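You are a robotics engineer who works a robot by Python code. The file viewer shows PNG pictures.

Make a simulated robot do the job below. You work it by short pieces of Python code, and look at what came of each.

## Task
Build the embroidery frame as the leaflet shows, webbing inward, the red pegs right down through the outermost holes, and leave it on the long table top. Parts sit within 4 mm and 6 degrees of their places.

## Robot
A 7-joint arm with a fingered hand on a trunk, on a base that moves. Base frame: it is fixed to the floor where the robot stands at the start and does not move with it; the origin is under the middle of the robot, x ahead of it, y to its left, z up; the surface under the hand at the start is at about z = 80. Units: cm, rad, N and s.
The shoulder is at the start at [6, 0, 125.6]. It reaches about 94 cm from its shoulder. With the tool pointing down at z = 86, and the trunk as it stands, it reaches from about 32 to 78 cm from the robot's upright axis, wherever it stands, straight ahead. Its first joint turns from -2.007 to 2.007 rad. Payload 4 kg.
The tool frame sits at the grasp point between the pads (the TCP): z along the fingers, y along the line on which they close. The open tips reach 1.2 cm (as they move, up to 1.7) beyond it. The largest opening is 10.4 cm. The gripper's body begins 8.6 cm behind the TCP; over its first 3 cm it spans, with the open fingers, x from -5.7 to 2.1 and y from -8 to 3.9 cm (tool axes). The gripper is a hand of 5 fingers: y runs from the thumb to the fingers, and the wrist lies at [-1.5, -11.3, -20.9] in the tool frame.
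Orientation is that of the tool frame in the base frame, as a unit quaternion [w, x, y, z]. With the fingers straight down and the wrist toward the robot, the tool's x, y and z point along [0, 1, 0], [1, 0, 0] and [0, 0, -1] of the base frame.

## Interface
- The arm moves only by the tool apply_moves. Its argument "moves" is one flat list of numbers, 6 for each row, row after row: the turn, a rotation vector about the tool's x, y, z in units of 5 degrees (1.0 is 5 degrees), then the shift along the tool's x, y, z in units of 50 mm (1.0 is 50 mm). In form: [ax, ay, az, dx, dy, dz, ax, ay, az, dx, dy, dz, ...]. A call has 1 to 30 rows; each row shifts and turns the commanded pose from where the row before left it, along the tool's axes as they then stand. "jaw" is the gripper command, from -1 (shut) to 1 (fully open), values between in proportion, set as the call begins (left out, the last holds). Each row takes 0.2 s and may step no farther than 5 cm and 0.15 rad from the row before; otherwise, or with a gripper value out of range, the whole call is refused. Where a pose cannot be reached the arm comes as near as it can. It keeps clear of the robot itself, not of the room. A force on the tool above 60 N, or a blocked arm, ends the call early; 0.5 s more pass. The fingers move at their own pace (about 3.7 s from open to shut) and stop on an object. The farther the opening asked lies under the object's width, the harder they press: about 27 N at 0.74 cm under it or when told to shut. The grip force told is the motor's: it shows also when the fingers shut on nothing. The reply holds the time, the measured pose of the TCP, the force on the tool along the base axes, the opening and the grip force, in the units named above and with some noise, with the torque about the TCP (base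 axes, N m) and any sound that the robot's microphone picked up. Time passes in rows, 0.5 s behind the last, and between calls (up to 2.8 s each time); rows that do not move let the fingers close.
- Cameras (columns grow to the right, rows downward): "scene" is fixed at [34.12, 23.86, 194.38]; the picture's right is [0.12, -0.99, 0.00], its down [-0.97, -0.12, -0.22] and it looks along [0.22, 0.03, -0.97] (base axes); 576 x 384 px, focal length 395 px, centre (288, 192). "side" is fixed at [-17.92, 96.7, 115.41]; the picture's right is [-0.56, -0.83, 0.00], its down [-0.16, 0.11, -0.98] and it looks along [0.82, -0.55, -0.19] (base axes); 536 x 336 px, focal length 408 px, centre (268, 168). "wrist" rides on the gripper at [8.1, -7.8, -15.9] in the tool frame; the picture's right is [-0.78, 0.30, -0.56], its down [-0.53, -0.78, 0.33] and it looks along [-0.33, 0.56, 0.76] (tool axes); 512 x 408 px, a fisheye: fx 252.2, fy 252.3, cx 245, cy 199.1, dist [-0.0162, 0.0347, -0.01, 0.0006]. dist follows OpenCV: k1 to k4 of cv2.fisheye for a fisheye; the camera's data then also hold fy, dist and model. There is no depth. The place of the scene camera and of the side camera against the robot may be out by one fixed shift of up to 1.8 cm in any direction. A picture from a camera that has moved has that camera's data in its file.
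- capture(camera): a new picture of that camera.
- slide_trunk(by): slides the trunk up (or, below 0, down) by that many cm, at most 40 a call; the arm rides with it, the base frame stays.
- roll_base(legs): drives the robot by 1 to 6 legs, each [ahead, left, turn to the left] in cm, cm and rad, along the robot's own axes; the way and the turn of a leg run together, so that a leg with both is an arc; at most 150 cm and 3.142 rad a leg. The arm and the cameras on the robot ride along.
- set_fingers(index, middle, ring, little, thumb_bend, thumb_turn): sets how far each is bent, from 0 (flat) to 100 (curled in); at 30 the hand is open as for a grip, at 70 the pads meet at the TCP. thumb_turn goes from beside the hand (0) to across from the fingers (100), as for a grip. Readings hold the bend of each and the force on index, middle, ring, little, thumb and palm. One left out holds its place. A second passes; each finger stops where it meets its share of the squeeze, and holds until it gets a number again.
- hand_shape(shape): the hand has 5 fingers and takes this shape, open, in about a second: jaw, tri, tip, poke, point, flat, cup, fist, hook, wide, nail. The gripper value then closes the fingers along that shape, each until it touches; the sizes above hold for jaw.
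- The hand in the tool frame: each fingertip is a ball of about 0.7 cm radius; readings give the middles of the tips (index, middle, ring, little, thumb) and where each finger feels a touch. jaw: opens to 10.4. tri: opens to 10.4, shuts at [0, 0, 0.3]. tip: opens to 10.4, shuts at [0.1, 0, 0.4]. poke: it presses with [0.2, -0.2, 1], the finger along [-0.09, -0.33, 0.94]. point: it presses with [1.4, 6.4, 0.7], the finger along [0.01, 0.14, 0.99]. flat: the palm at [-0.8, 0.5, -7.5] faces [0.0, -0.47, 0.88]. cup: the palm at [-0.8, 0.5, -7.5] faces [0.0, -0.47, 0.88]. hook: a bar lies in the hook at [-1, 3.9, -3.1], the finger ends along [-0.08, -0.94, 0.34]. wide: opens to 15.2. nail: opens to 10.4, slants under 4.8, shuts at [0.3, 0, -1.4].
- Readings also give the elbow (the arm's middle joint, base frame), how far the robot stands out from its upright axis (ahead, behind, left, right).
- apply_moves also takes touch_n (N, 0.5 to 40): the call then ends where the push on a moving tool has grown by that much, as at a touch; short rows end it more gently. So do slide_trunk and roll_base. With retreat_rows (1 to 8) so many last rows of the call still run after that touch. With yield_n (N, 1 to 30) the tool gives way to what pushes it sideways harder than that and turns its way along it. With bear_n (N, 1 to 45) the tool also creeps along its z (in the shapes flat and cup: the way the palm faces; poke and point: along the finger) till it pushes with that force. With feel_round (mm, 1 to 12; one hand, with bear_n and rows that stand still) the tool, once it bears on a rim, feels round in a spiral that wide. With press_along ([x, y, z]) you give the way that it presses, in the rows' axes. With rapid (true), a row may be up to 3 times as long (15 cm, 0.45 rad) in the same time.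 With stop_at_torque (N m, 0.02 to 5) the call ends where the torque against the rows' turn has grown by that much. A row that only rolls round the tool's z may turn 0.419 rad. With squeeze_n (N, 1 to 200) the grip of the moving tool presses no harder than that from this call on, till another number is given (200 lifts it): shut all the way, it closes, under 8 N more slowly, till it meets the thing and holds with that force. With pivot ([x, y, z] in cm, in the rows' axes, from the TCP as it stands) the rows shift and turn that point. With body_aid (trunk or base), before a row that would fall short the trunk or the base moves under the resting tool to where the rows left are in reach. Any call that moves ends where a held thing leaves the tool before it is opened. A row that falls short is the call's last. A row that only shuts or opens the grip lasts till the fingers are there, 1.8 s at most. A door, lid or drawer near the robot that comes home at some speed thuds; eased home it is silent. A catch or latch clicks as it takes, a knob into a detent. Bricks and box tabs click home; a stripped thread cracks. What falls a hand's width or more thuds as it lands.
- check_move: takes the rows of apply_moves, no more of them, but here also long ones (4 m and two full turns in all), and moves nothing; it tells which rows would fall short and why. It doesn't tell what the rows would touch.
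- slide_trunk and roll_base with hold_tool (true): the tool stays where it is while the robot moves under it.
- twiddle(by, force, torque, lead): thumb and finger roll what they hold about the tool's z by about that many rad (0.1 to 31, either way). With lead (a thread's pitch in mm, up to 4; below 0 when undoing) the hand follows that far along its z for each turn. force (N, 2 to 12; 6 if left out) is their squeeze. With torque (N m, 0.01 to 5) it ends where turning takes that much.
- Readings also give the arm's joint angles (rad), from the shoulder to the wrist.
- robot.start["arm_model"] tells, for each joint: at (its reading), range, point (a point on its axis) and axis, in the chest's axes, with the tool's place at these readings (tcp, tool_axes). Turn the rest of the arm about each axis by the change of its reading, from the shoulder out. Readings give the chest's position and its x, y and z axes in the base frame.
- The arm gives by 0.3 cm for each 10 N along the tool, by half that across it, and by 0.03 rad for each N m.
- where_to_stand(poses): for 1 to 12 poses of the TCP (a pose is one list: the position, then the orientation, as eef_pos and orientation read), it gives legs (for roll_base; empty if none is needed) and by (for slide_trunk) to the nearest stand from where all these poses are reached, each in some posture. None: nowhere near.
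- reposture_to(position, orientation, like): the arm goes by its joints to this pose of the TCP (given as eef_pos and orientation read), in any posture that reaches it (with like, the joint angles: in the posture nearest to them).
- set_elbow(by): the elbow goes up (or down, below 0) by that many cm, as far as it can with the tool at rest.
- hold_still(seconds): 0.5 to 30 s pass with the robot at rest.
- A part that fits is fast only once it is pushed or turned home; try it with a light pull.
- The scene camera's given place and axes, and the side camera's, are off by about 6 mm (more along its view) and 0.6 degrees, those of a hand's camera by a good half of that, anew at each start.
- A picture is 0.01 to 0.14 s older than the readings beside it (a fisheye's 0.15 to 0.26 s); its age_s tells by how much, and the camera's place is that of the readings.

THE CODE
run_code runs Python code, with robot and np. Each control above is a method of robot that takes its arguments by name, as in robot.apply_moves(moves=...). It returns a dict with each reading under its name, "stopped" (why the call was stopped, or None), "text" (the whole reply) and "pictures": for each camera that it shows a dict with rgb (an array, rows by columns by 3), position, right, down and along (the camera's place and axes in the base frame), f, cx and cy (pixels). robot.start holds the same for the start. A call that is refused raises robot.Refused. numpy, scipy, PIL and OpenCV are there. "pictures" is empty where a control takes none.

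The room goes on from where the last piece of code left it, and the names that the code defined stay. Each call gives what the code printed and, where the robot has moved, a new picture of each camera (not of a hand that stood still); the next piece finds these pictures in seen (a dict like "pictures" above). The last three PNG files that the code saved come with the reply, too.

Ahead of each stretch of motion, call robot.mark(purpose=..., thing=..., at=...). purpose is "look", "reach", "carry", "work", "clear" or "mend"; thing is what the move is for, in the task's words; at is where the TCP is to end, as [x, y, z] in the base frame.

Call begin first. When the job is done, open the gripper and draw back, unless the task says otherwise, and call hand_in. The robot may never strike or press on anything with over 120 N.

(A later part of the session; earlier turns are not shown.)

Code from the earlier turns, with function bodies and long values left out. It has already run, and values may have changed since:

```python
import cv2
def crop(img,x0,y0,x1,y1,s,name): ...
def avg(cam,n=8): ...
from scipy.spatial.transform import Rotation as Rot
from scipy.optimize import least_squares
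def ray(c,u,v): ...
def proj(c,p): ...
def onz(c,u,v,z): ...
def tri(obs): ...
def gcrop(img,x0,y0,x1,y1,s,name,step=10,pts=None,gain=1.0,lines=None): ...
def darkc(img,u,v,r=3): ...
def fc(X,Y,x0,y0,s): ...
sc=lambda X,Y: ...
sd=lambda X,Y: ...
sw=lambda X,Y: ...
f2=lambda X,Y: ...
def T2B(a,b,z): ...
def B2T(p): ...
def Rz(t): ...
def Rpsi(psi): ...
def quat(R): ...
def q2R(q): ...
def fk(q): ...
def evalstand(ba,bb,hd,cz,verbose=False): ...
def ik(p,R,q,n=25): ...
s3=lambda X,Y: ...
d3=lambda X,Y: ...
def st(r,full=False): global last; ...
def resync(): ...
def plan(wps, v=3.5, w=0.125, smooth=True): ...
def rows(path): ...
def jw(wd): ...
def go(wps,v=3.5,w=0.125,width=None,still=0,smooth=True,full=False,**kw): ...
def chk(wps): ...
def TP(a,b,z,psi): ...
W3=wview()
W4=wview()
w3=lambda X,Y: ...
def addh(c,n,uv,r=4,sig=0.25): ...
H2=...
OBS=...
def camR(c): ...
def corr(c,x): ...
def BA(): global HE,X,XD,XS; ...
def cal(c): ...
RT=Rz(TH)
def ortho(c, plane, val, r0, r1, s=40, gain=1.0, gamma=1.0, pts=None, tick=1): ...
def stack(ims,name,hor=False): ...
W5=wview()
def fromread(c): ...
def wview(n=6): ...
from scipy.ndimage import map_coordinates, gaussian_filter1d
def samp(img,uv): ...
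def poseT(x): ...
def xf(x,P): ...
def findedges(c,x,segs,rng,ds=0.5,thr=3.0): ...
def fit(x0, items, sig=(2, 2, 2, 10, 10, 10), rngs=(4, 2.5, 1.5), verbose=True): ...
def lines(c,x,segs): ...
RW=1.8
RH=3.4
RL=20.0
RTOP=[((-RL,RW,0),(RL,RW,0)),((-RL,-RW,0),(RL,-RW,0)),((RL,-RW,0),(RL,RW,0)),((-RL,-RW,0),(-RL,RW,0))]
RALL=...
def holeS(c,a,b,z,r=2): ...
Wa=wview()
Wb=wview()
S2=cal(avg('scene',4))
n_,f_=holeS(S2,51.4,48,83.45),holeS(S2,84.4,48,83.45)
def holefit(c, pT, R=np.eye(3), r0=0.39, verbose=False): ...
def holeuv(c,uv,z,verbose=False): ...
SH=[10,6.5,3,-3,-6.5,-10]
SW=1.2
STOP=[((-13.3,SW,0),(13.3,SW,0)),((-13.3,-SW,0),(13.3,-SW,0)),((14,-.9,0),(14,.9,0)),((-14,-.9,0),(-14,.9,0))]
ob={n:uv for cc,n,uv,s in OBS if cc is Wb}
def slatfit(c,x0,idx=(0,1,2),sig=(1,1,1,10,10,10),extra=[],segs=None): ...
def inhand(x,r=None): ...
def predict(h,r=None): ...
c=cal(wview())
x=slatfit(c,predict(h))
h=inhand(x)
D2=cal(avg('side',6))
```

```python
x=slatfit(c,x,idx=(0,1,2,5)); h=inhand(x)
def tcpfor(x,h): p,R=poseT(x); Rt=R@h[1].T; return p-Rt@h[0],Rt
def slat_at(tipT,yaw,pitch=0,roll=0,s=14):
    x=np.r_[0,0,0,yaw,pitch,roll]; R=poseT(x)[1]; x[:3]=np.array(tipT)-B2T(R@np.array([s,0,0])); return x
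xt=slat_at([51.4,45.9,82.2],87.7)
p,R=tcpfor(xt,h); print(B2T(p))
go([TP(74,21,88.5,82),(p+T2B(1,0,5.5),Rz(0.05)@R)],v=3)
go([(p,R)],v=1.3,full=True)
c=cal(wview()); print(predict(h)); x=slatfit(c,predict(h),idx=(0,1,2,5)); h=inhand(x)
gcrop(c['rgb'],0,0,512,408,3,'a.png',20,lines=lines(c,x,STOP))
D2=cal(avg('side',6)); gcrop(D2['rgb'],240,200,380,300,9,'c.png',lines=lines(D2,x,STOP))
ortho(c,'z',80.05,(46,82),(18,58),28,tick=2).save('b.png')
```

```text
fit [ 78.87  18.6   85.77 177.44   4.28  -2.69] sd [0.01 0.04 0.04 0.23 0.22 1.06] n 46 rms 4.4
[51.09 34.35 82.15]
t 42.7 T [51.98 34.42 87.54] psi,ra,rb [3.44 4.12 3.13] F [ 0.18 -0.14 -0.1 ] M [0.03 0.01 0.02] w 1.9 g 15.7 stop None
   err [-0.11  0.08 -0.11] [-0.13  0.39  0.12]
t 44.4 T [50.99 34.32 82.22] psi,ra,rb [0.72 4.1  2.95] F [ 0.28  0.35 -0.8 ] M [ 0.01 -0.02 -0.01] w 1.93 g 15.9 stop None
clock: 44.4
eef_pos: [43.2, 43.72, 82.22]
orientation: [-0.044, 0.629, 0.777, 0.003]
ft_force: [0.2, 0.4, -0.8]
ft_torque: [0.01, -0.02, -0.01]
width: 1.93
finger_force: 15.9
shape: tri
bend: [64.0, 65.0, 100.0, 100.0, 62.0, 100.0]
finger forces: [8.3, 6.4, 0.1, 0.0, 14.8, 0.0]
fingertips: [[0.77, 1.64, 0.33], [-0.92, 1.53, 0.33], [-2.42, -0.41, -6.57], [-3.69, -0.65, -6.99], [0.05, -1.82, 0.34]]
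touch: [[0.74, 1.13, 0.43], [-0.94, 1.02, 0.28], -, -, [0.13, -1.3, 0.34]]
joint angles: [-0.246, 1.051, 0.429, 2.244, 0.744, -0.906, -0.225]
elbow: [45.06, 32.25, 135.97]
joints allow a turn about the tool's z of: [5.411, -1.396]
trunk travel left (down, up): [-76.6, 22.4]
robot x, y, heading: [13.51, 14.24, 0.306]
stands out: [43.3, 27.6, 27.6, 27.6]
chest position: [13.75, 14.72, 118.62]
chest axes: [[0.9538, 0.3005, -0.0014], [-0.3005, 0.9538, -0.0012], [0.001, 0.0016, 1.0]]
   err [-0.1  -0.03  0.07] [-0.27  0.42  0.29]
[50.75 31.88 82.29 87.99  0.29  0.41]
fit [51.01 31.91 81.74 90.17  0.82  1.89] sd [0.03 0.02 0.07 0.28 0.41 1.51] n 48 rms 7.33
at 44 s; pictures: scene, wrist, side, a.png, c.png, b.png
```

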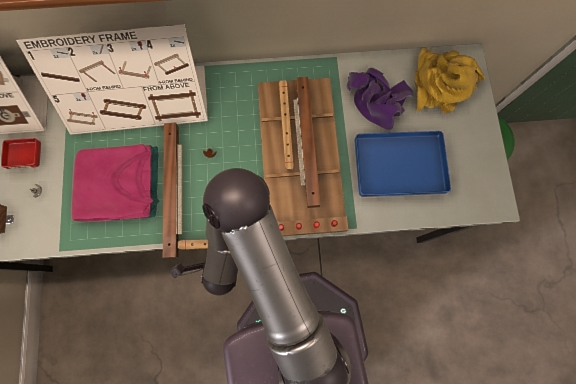

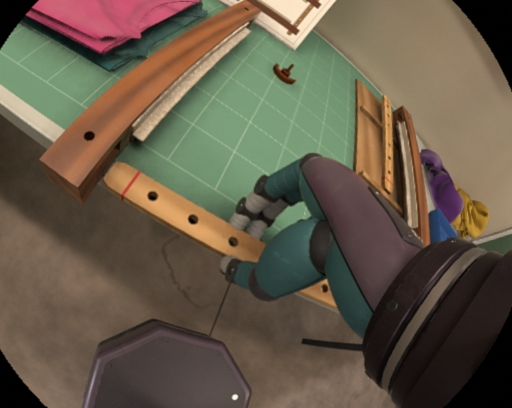

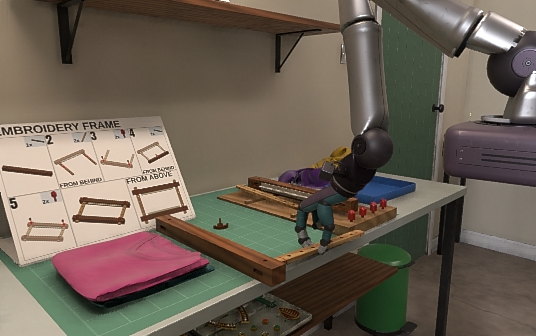

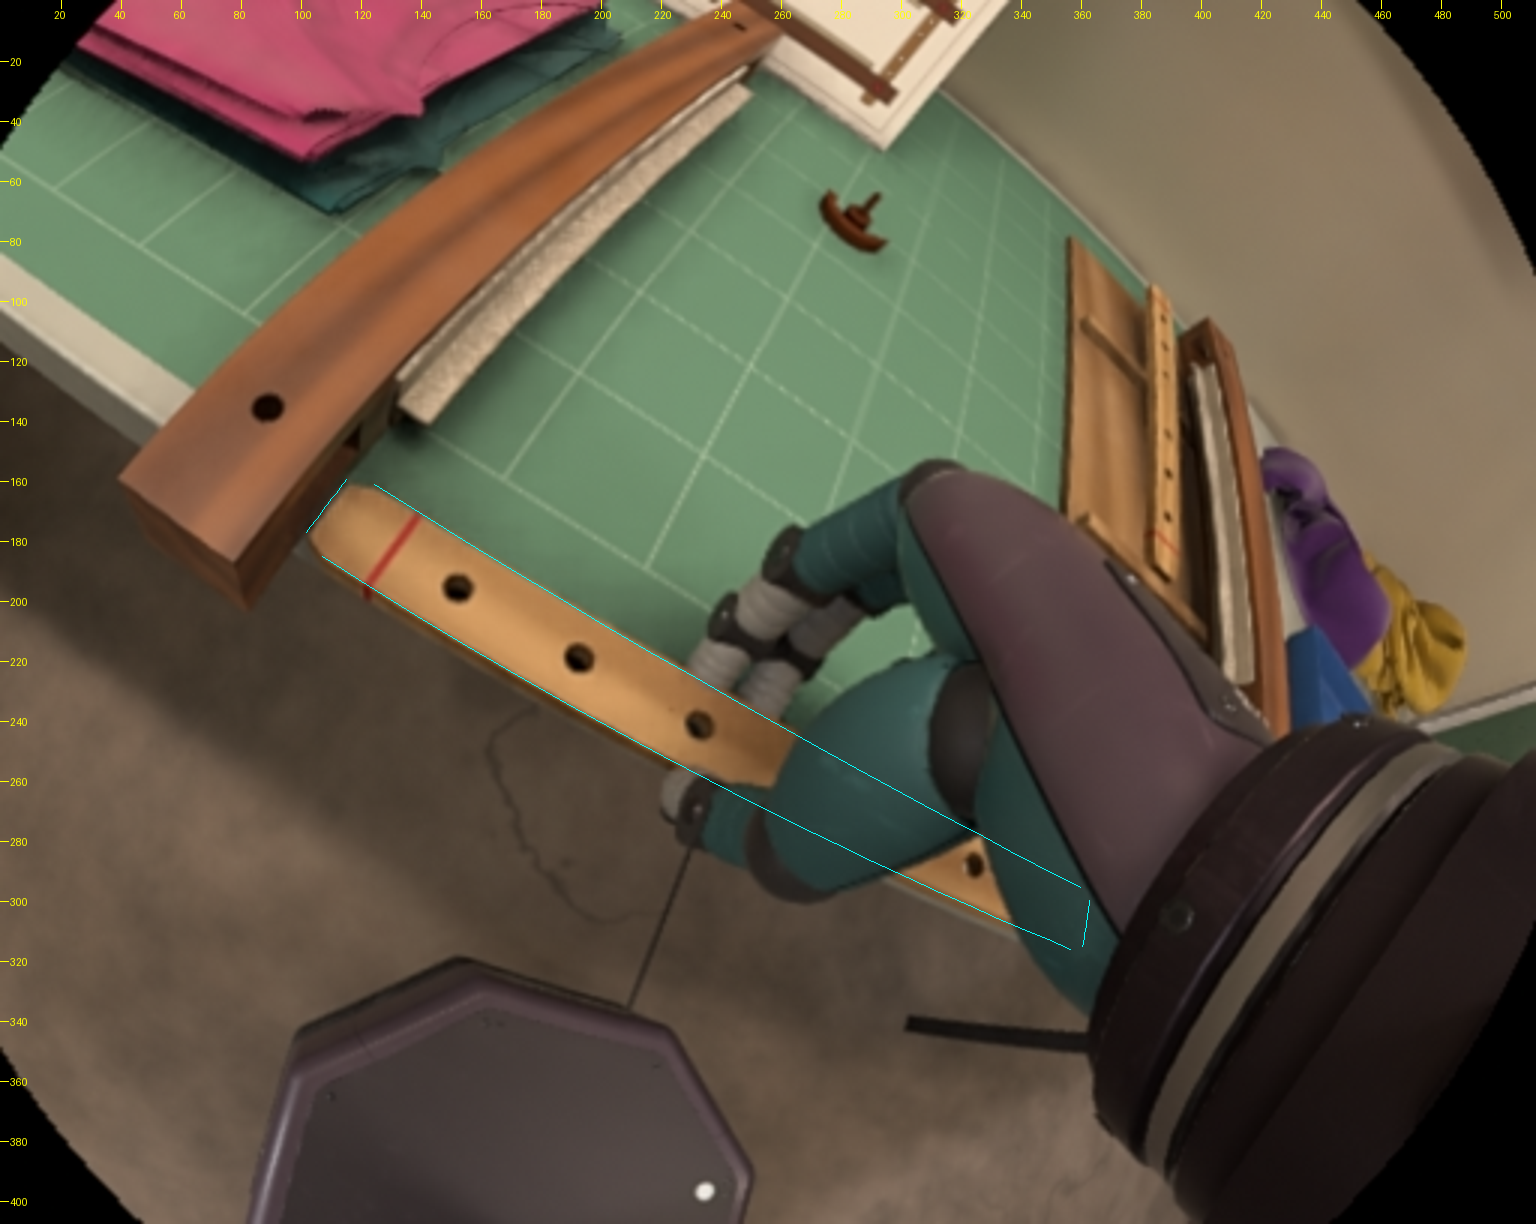

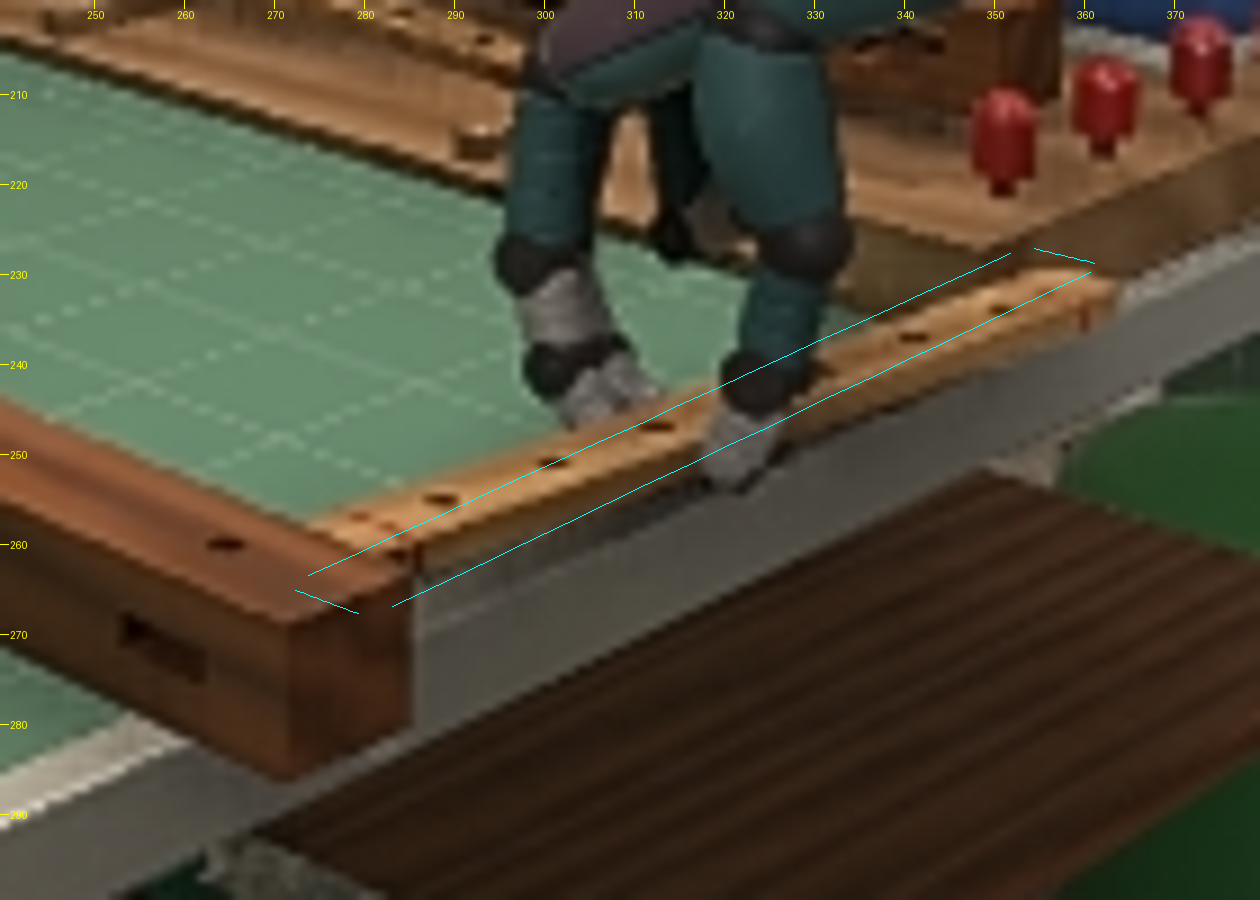

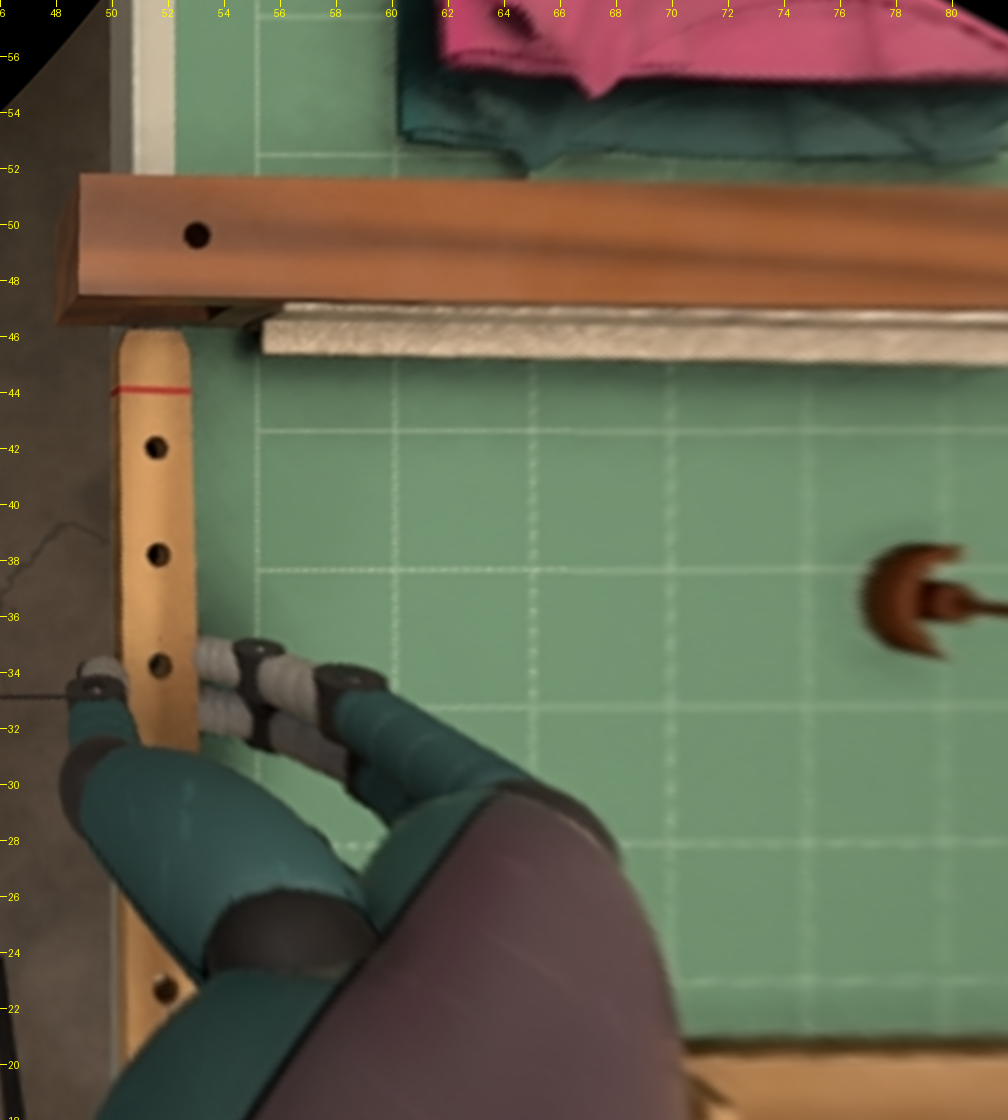

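```python
from scipy.ndimage import gaussian_filter
def findhole(c,x,Pm,rng=0.8,r0=0.39):
    p,R=poseT(x); P=xf(x,Pm); g=np.arange(-1.6,1.601,0.04); U,V=np.meshgrid(g,g)
    im=samp(c['rgb'],proj(c,P+U[...,None]*R[:,0]+V[...,None]*R[:,1]))[...,0].astype(np.float32)
    k=np.arange(-0.64,0.641,0.04); t=gaussian_filter((np.hypot(*np.meshgrid(k,k))>r0).astype(np.float32),1.5)
    m=cv2.matchTemplate(im,t,cv2.TM_CCOEFF_NORMED); o=(np.arange(m.shape[0])-(m.shape[0]-1)/2)*0.04
    m=m*(np.hypot(*np.meshgrid(o,o))<=rng); j,i=np.unravel_index(m.argmax(),m.shape)
    return holefit(c,B2T(P+o[i]*R[:,0]+o[j]*R[:,1]),R),m.max()
def slatfit(c,x0,idx=(0,1,2),idx2=(5,),sig=(1,1,1,10,10,10),extra=[],segs=None,verbose=True):
    x=np.array(x0,float)
    if segs is None: segs=[((5,SW,0),(13.2,SW,0)),((5,-SW,0),(13.2,-SW,0))]
    for ids,rng in ((idx,0.9),(tuple(idx)+tuple(idx2),0.55)):
        pts=[]
        for i in ids:
            uv,q=findhole(c,x,(SH[i],0,0),rng)
            if q>0.7: pts.append(((SH[i],0,0),uv))
            else: print('weak hole',i,q)
        x=fit(x,[(c,None,pts,1)],sig=(1,1,1,5,3,1),rngs=(0,),verbose=False)
        x=fit(x,[(c,segs,pts,1.5)],sig=sig,rngs=(2,),verbose=False)
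    x=fit(x,[(c,segs,pts,1.5)]+extra,sig=sig,rngs=(2,1.5),verbose=verbose)
    e=max(np.linalg.norm(proj(c,xf(x,P))-uv) for P,uv in pts); print('  holes',len(pts),'max px err',round(e,2),'tip',B2T(xf(x,(14,0,0))),'hole',B2T(xf(x,(10,0,0))),'tail',B2T(xf(x,(-14,0,0))))
    assert e<0.8
    return x
x=slatfit(c,[51.0,31.9,82.1,90.5,-3,3]); h=inhand(x)
def rollfit(c,x0,segs,holes=(16.5,),sig=(1,1,.5,3,1,1),verbose=True):
    pts=[((s,0,0),findhole(c,x0,(s,0,0))[0]) for s in holes]
    x=fit(x0,[(c,None,pts,1)],sig=(1,1,.01,.5,.01,.01),rngs=(0,),verbose=False)
    x=fit(x,[(c,segs,pts,1.5)],sig=sig,rngs=(2.5,1.5),verbose=verbose)
    print('  err',[np.linalg.norm(proj(c,xf(x,P))-uv).round(2) for P,uv in pts],'holes',B2T(xf(x,(16.5,0,0))),B2T(xf(x,(-16.5,0,0)))); return x
LN=[((-12,-RW,0),(RL,-RW,0)),((13.6,RW,0),(RL,RW,0)),RTOP[2]]
xL=rollfit(c,[67.85,47.95,83.45,179.4,0,0],LN,holes=(16.5,-16.5))
gcrop(c['rgb'],20,80,380,340,4,'a.png',20,lines=lines(c,x,STOP)+lines(c,xL,RALL))
S2=cal(avg('scene',6))
pd=[((SH[i],0,0),darkc(D2['rgb'],*uv,2)) for i,uv in ((0,(288.5,255)),(1,(301,251)),(2,(312.3,247)),(4,(341,237)),(5,(350.5,234)))]
xd=fit(x,[(D2,[((4,SW,0),(10,SW,0)),((4,-SW,0),(11,-SW,0)),((-13,SW,0),(-3,SW,0)),((-13,-SW,0),(-6,-SW,0))],pd,1)],sig=(.1,.3,1,1,5,3),rngs=(0,1.5))
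print('side tip',B2T(xf(xd,(14,0,0))))
xLd=fit(xL,[(D2,[((-15,RW,0),(14,RW,0)),((-RL,-RW,0),(RL,-RW,0))],[((16.5,0,0),darkc(D2['rgb'],264.5,260,3))],1)],sig=(.1,.3,1,1,1,.1),rngs=(0,1.5))
gcrop(D2['rgb'],240,200,380,300,9,'c.png',lines=lines(D2,x,STOP)+lines(D2,xLd,RTOP+[((-RL,-RW,-RH),(RL,-RW,-RH))]))
ortho(D2,'b',49.9,(46,58),(79,85),80,1.8).save('b.png')
```

```text
weak hole 5 0.17690112
fit [50.81 31.98 82.43 88.88  5.41  1.65] sd [0.06 0.03 0.14 0.57 1.39 1.18] n 44 rms 0.29
  holes 3 max px err 0.13 tip [51.09 45.92 81.11] hole [51.01 41.93 81.49] tail [50.54 18.05 83.75]
fit [ 68.    47.95  83.17 179.29  -0.25   0.19] sd [0.03 0.02 0.05 0.07 0.13 0.65] n 93 rms 0.23
  err [np.float64(0.06), np.float64(0.02)] holes [51.5  48.16 83.25] [84.5  47.75 83.1 ]
fit [50.81 31.99 82.11 87.18 -1.88  2.1 ] sd [0.09 0.13 0.06 0.28 0.2  1.11] n 76 rms 0.24
side tip [51.5  45.96 82.57]
fit [ 68.01  47.91  83.37 178.69  -0.12   0.17] sd [0.1  0.22 0.14 0.74 0.48 0.11] n 146 rms 0.23
at 44 s; pictures: a.png, c.png, b.png
```

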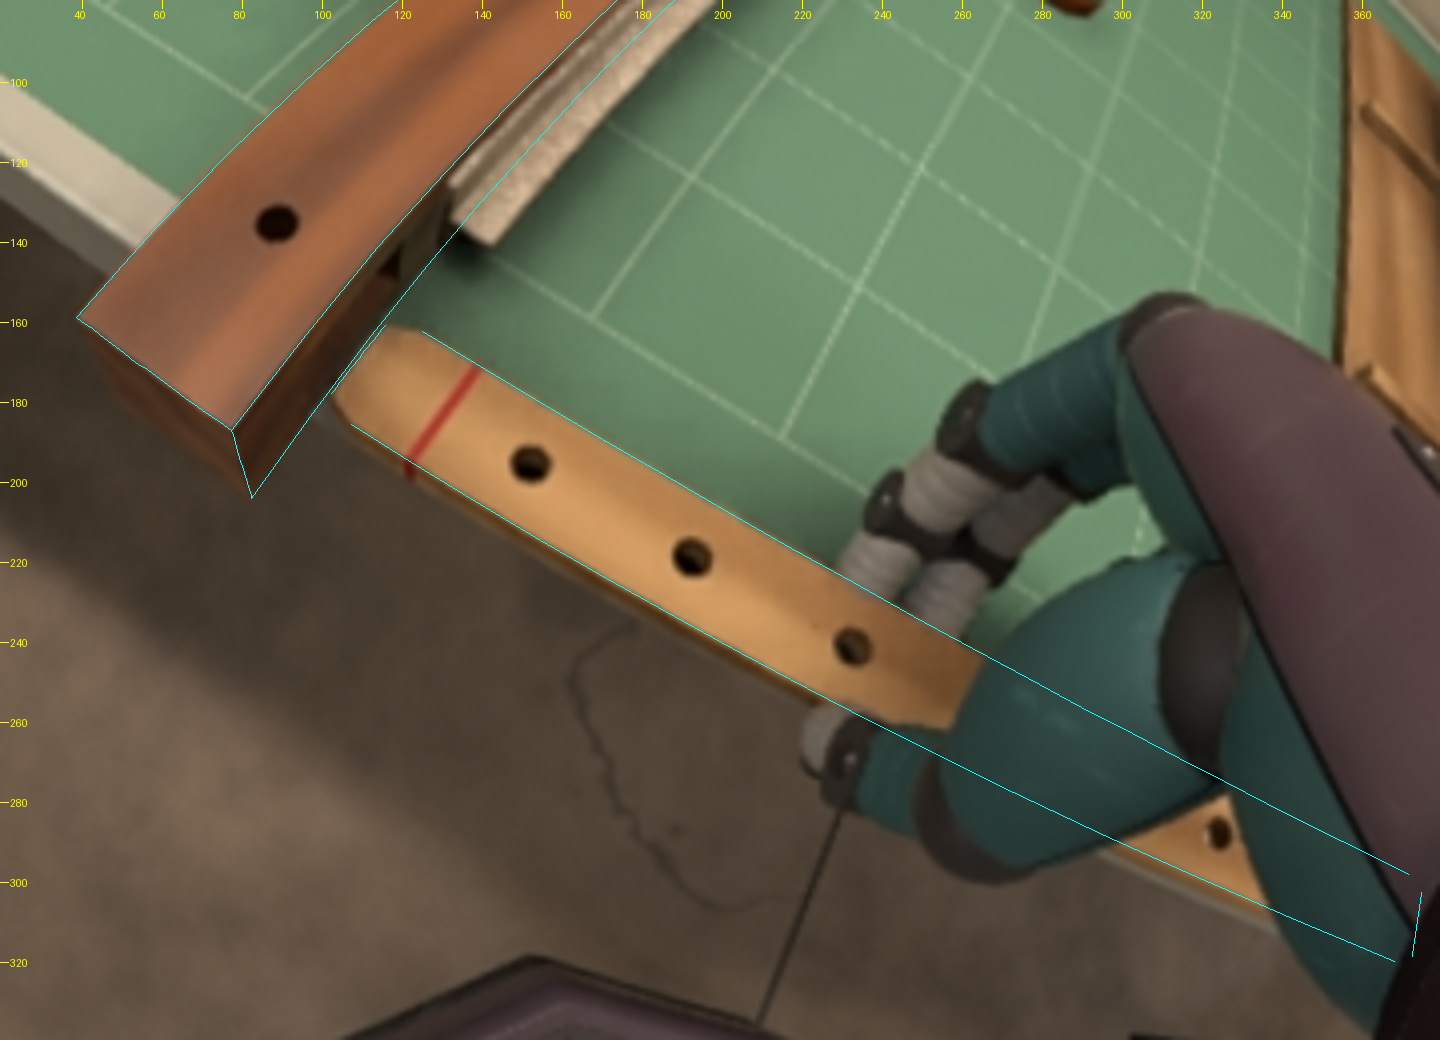

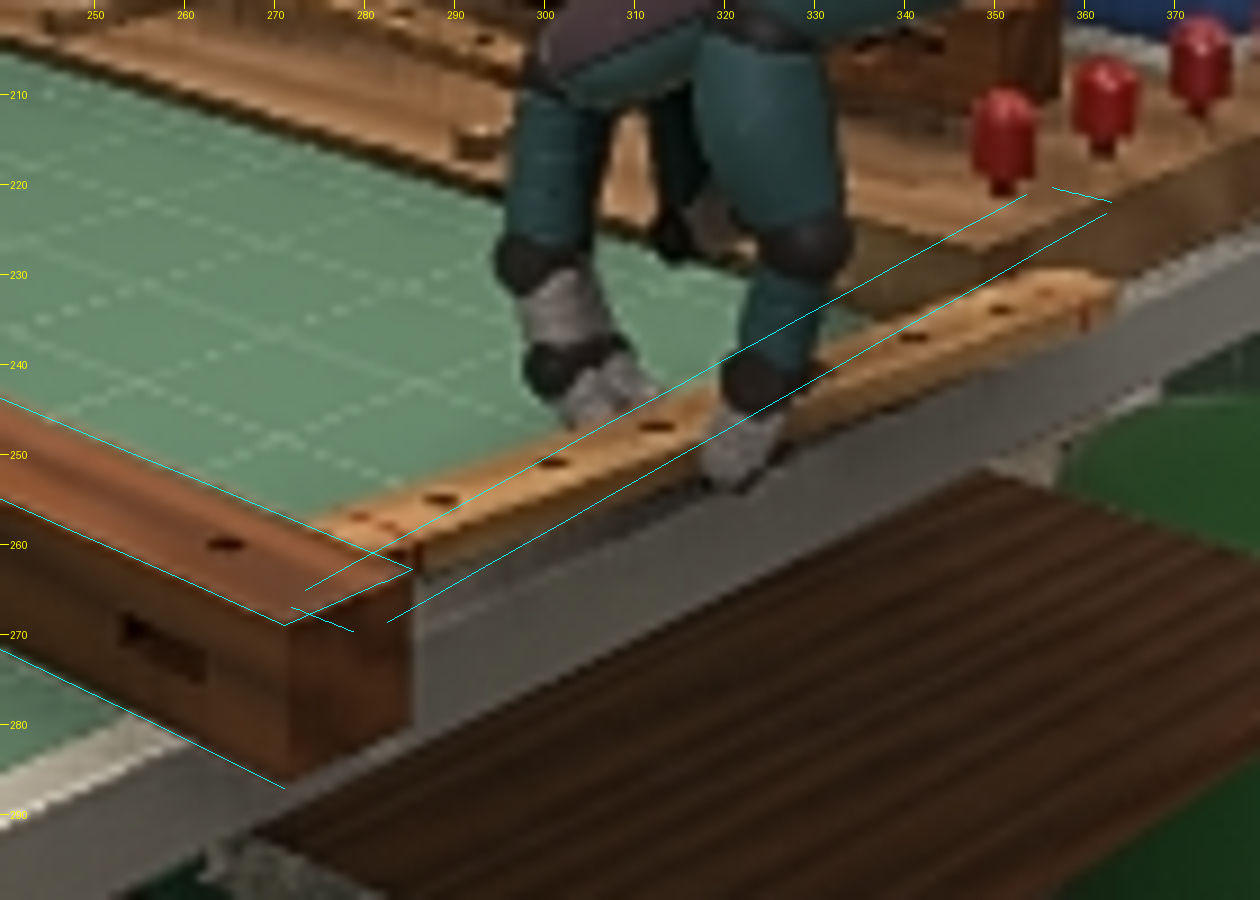

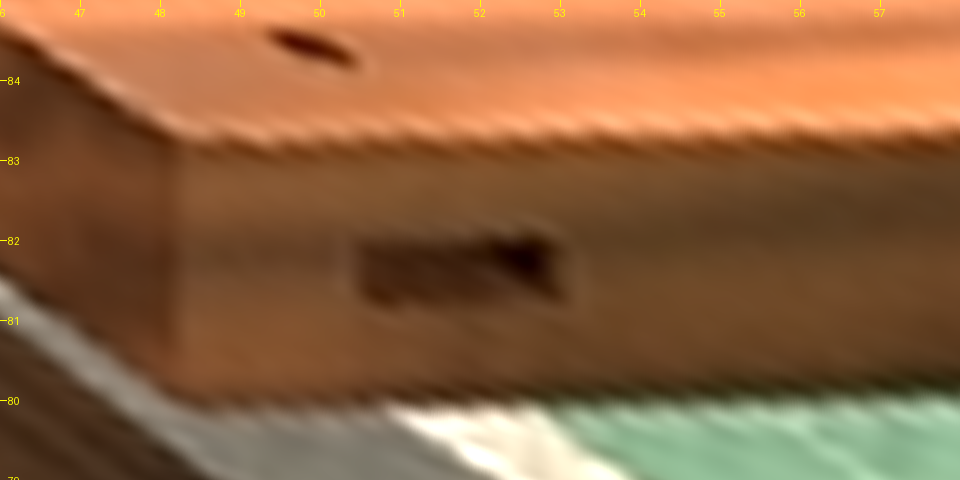

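```python
RH=3.25
HINT={0:(152,195),1:(193,219),2:(233,241),5:(324,288)}
def slatfit(c,x0,hint=None,sig=(1,1,1,10,10,2),extra=[],segs=None,verbose=True,rng=0.6):
    hint=HINT if hint is None else hint
    x=np.array(x0,float)
    if segs is None: segs=[((5,SW,0),(11.5,SW,0)),((5,-SW,0),(11.5,-SW,0))]
    x=fit(x,[(c,None,[((SH[i],0,0),np.array(uv,float)) for i,uv in hint.items()],.3)],sig=(1,1,1,5,5,1),rngs=(0,),verbose=False)
    pts=[]
    for i in list(hint):
        uv,q=findhole(c,x,(SH[i],0,0),rng)
        if q>0.6: pts.append(((SH[i],0,0),uv)); hint[i]=uv
        else: print('weak hole',i,q)
    x=fit(x,[(c,None,pts,1)],sig=(1,1,1,5,5,1),rngs=(0,),verbose=False)
    x=fit(x,[(c,segs,pts,1.5)]+extra,sig=sig,rngs=(2,1.5),verbose=verbose)
    e=max(np.linalg.norm(proj(c,xf(x,P))-uv) for P,uv in pts); print('  holes',len(pts),'max px err',round(e,2),'tip',B2T(xf(x,(14,0,0))),'hole',B2T(xf(x,(10,0,0))),'tail',B2T(xf(x,(-14,0,0))))
    assert e<0.9 and len(pts)>=3
    return x
x=slatfit(c,[50.8,31.9,82.1,87.2,-2,2.5]); h=inhand(x)
ps=[((10,0,0),darkc(S2['rgb'],*proj(S2,xf(x,(10,0,0))),2)),((6.5,0,0),darkc(S2['rgb'],*proj(S2,xf(x,(6.5,0,0))),2))]
xd=fit(x,[(D2,[((4,SW,0),(10,SW,0)),((4,-SW,0),(11,-SW,0)),((-13,SW,0),(-3,SW,0)),((-13,-SW,0),(-6,-SW,0))],pd,1),(S2,None,ps,1)],sig=(1,1,1,1,5,3),rngs=(0,1.5)); print('tip',B2T(xf(xd,(14,0,0))))
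pl=[((s,0,0),darkc(S2['rgb'],*proj(S2,xf(xL,(s,0,0))),2)) for s in (16.5,-16.5)]
xLd=fit(xL,[(D2,[((-15,RW,0),(14,RW,0)),((-RL,-RW,0),(RL,-RW,0))],[((16.5,0,0),darkc(D2['rgb'],264.5,260,3))],1),(S2,None,pl,1)],sig=(1,1,1,1,1,.1),rngs=(0,1.5)); print(B2T(xf(xLd,(16.5,0,0))))
gcrop(D2['rgb'],240,200,380,300,9,'c.png',lines=lines(D2,x,STOP))
```

```text
fit [ 51.18  32.06  81.51  95.34 -10.52   9.7 ] sd [0.13 0.03 0.32 0.58 1.37 3.  ] n 40 rms 2.55
  holes 4 max px err 2.19 tip [49.9  45.77 84.06] hole [50.27 41.85 83.33] tail [52.47 18.36 78.95]
Traceback (most recent call last):
  File "code25", line 19, in <module>
    x=slatfit(c,[50.8,31.9,82.1,87.2,-2,2.5]); h=inhand(x)
  File "code25", line 17, in slatfit
    assert e<0.9 and len(pts)>=3
           ^^^^^^^^^^^^^^^^^^^^^
AssertionError
at 44 s; pictures: none, as the robot has not moved
```

```python
HINT={0:(152,195),1:(193,219),2:(233,241),4:(324,288)}
x=slatfit(c,[50.8,31.9,82.1,87.2,-2,2.5]); h=inhand(x)
ps=[((10,0,0),darkc(S2['rgb'],*proj(S2,xf(x,(10,0,0))),2)),((6.5,0,0),darkc(S2['rgb'],*proj(S2,xf(x,(6.5,0,0))),2))]
SDseg=[((4,SW,0),(10,SW,0)),((4,-SW,0),(11,-SW,0)),((-13,SW,0),(-3,SW,0)),((-13,-SW,0),(-6,-SW,0))]
xd=fit(x,[(D2,SDseg,pd,1),(S2,None,ps,1)],sig=(1,1,1,1,5,3),rngs=(0,1.5)); print('tip',B2T(xf(xd,(14,0,0))))
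pl=[((s,0,0),darkc(S2['rgb'],*proj(S2,xf(xL,(s,0,0))),2)) for s in (16.5,-16.5)]
xLd=fit(xL,[(D2,[((-15,RW,0),(14,RW,0)),((-RL,-RW,0),(RL,-RW,0))],[((16.5,0,0),darkc(D2['rgb'],264.5,260,3))],1),(S2,None,pl,1)],sig=(1,1,1,1,1,.1),rngs=(0,1.5)); print(B2T(xf(xLd,(16.5,0,0))))
gcrop(D2['rgb'],240,200,380,300,9,'c.png',lines=lines(D2,x,STOP))
```

```text
fit [50.81 31.98 82.43 88.86  5.37  1.67] sd [0.01 0.01 0.03 0.11 0.25 1.  ] n 40 rms 0.27
  holes 4 max px err 0.12 tip [51.09 45.92 81.12] hole [51.01 41.93 81.5 ] tail [50.54 18.05 83.74]
fit [50.82 31.96 82.1  87.27 -1.9   2.09] sd [0.05 0.06 0.04 0.28 0.2  1.12] n 79 rms 0.36
tip [51.49 45.93 82.57]
fit [ 68.06  47.9   83.32 179.15  -0.04   0.19] sd [0.06 0.06 0.04 0.19 0.16 0.1 ] n 110 rms 0.52
[51.57 48.14 83.34]
at 44 s; pictures: c.png
```

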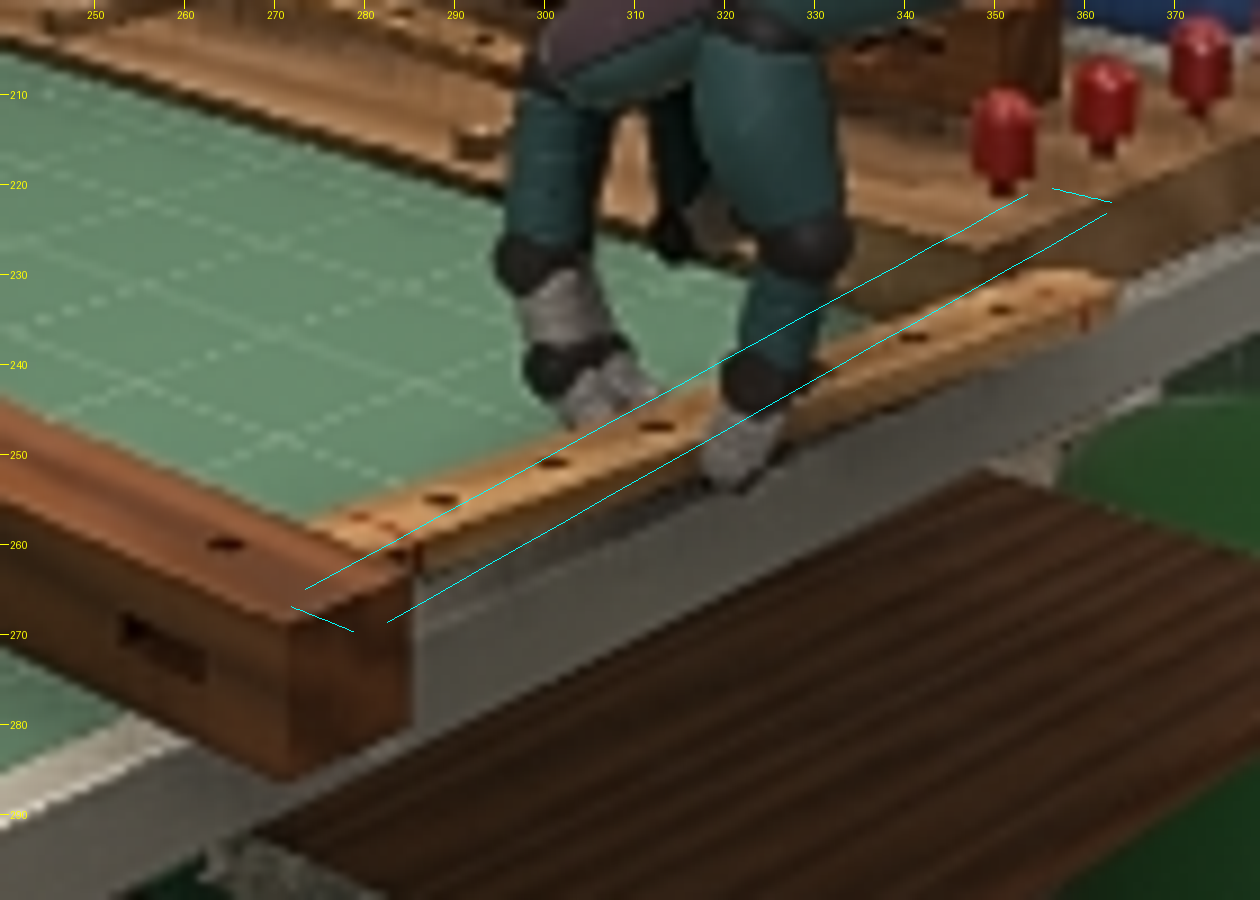

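```python
for i in range(3):
    r=robot.capture(camera='wrist'); p=r['pictures']['wrist']; print(p['age_s'],darkc(p['rgb'],152,195,8), r['taken'])
st(robot.hold_still(seconds=0.5),True)
c=cal(wview()); D2=cal(avg('side',6)); S2=cal(avg('scene',6)); print(c['age_s'],D2['age_s'],S2['age_s'])
gcrop(c['rgb'],20,80,380,340,4,'a.png',20,lines=lines(c,xd,STOP))
gcrop(D2['rgb'],240,200,380,300,9,'c.png',lines=lines(D2,xd,STOP))
```

```text
0.203 [152.14 195.76] 
0.203 [152.13 195.77] 
0.203 [152.14 195.77] 
t 44.9 T [50.96 34.32 82.23] psi,ra,rb [0.72 4.1  2.95] F [-0.12  0.43 -0.3 ] M [-0.01 -0.01 -0.03] w 1.86 g 16.1 stop None
clock: 44.9
eef_pos: [43.17, 43.72, 82.23]
orientation: [-0.044, 0.629, 0.777, 0.003]
ft_force: [-0.2, 0.4, -0.3]
mean force: [-0.08, 0.41, -0.36]
ft_torque: [-0.01, -0.01, -0.03]
width: 1.86
finger_force: 16.1
shape: tri
bend: [64.0, 64.0, 100.0, 100.0, 62.0, 100.0]
finger forces: [8.0, 6.4, 0.0, 0.0, 14.3, 0.0]
fingertips: [[0.77, 1.64, 0.33], [-0.73, 1.57, 0.38], [-2.42, -0.41, -6.57], [-3.69, -0.65, -6.99], [0.05, -1.82, 0.34]]
touch: [[0.76, 1.11, 0.34], [-0.75, 1.12, 0.4], -, -, [0.02, -1.35, 0.26]]
joint angles: [-0.246, 1.051, 0.429, 2.246, 0.744, -0.908, -0.223]
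elbow: [45.06, 32.25, 135.97]
trunk travel left (down, up): [-76.6, 22.4]
robot x, y, heading: [13.51, 14.24, 0.306]
stands out: [43.3, 27.6, 27.6, 27.6]
chest position: [13.75, 14.72, 118.62]
chest axes: [[0.9538, 0.3005, -0.0014], [-0.3005, 0.9538, -0.0012], [0.0009, 0.0016, 1.0]]
0.211 0.063 0.075
at 45 s; pictures: scene, wrist, side, a.png, c.png
```

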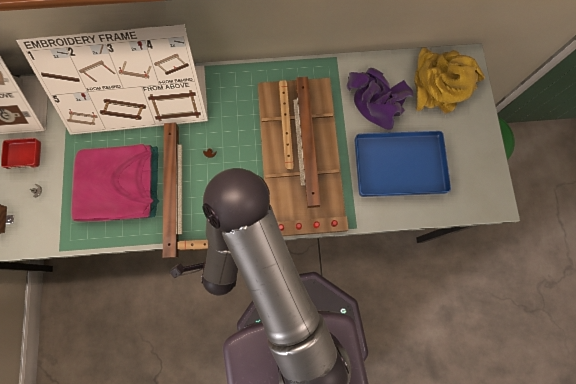

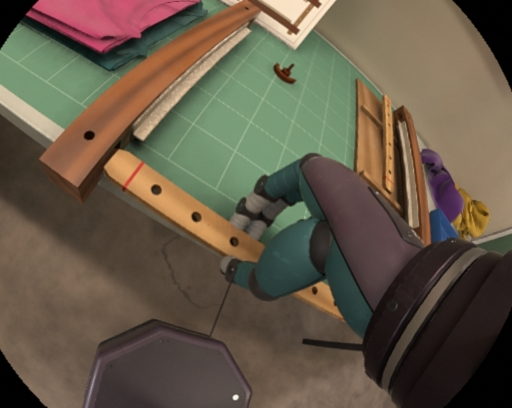

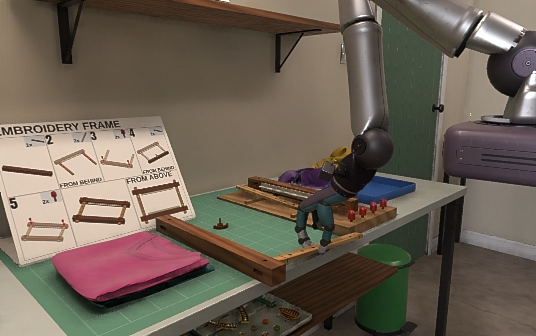

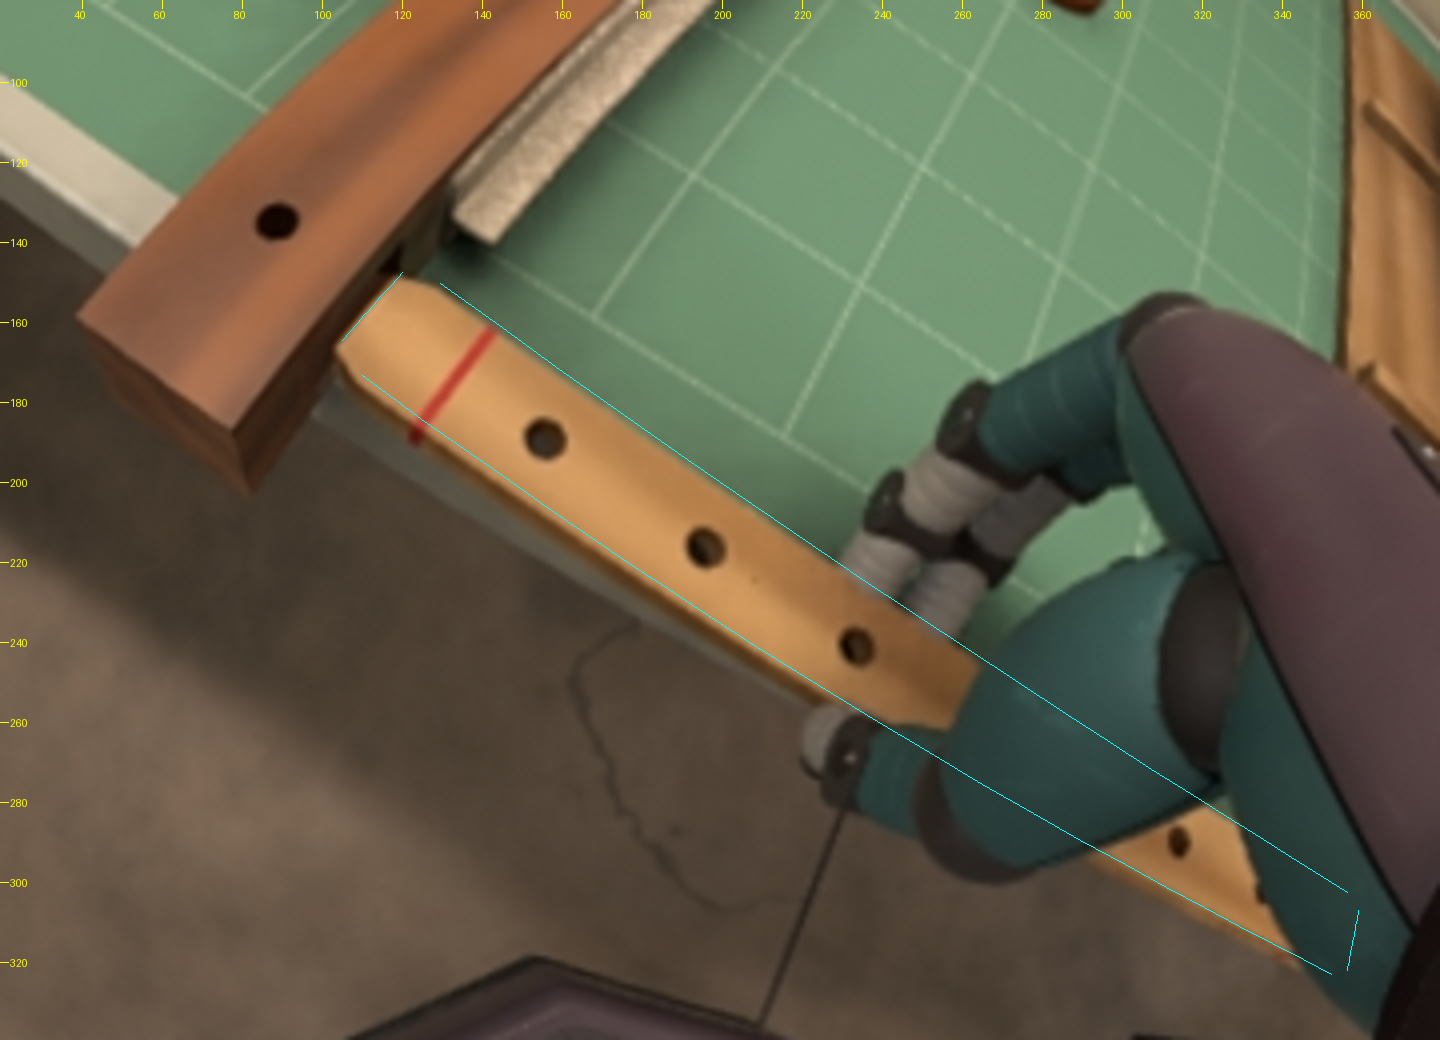

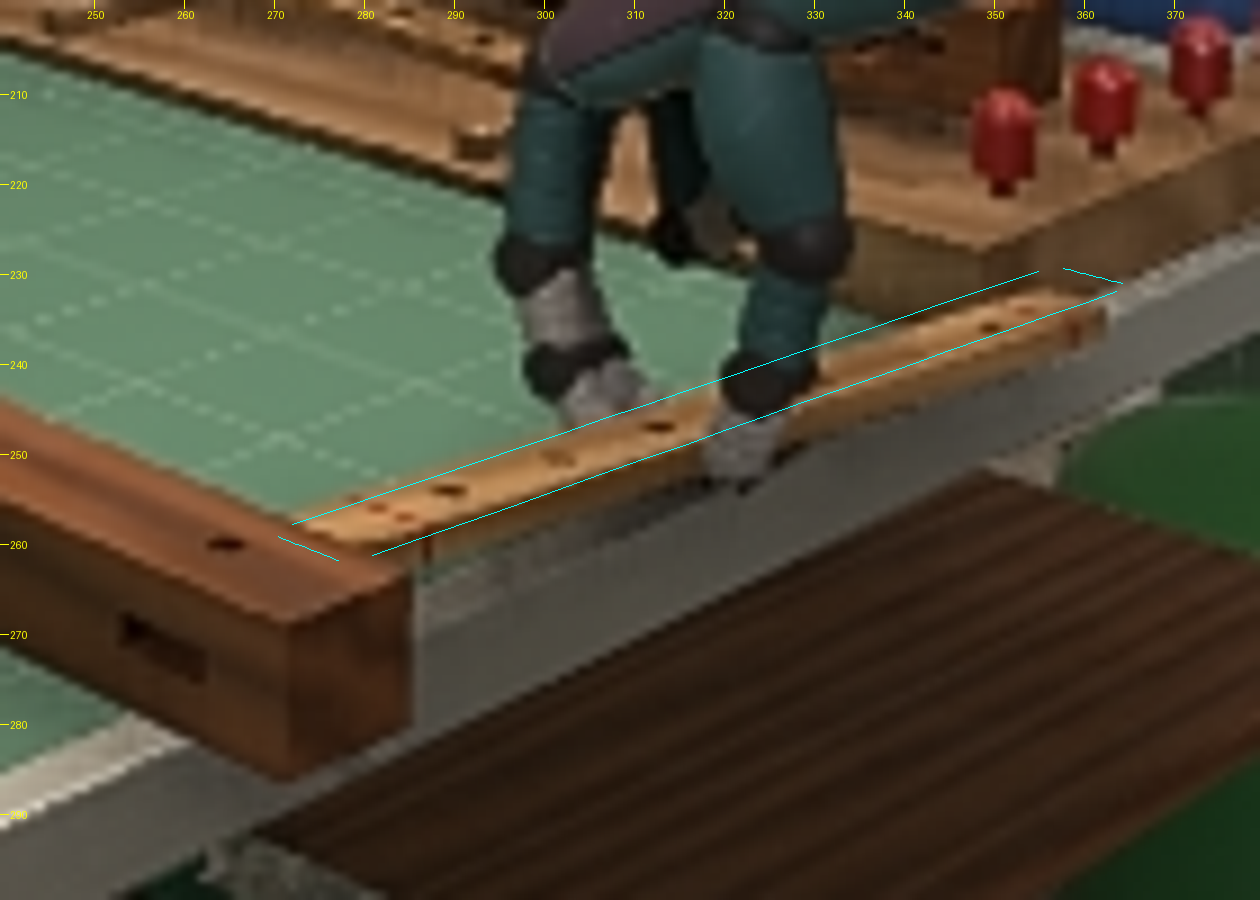

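```python
HINT={0:(156,189),1:(196,216),2:(234,241),4:(314,290)}
x=slatfit(c,xd)
for i in range(2):
    st(robot.hold_still(seconds=0.6)); print(last['fingertips'])
    c=cal(wview()); x=slatfit(c,x)
D2=cal(avg('side',6)); gcrop(D2['rgb'],240,200,380,300,9,'c.png',lines=lines(D2,x,STOP))
h=inhand(x); print(h[0],Rot.from_matrix(h[1]@np.diag([1,-1,-1])).as_euler('ZYX',degrees=True))
```

```text
fit [50.77 31.92 82.03 88.22 -3.34  1.98] sd [0.02 0.01 0.03 0.12 0.24 0.87] n 40 rms 0.16
  holes 4 max px err 0.07 tip [51.21 45.89 82.84] hole [51.08 41.89 82.61] tail [50.34 17.95 81.21]
t 45.5 T [50.96 34.32 82.24] psi,ra,rb [0.72 4.1  2.95] F [-0.63 -1.61 -0.7 ] M [-0.01  0.    0.  ] w 1.86 g 16.1 stop None
[[0.77, 1.64, 0.33], [-0.73, 1.57, 0.38], [-2.42, -0.41, -6.57], [-3.69, -0.65, -6.99], [0.05, -1.82, 0.34]]
fit [50.8  31.9  82.01 88.74 -3.99  2.17] sd [0.02 0.01 0.03 0.12 0.25 0.87] n 40 rms 0.16
  holes 4 max px err 0.08 tip [51.1  45.87 82.99] hole [51.02 41.88 82.71] tail [50.49 17.94 81.04]
t 46.1 T [50.96 34.32 82.24] psi,ra,rb [0.72 4.1  2.95] F [-0.16  0.24 -0.1 ] M [0.02 0.03 0.  ] w 1.86 g 16.5 stop None
[[0.77, 1.64, 0.33], [-0.73, 1.57, 0.38], [-2.42, -0.41, -6.57], [-3.69, -0.65, -6.99], [0.05, -1.82, 0.34]]
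fit [50.8  31.91 82.02 88.75 -4.01  2.14] sd [0.02 0.01 0.04 0.12 0.25 0.87] n 40 rms 0.15
  holes 4 max px err 0.08 tip [51.1  45.87 82.99] hole [51.01 41.88 82.71] tail [50.49 17.94 81.04]
[-2.43 -0.18  0.06] [ 1.77 -0.03 -0.89]
at 46 s; pictures: scene, wrist, side, c.png
```

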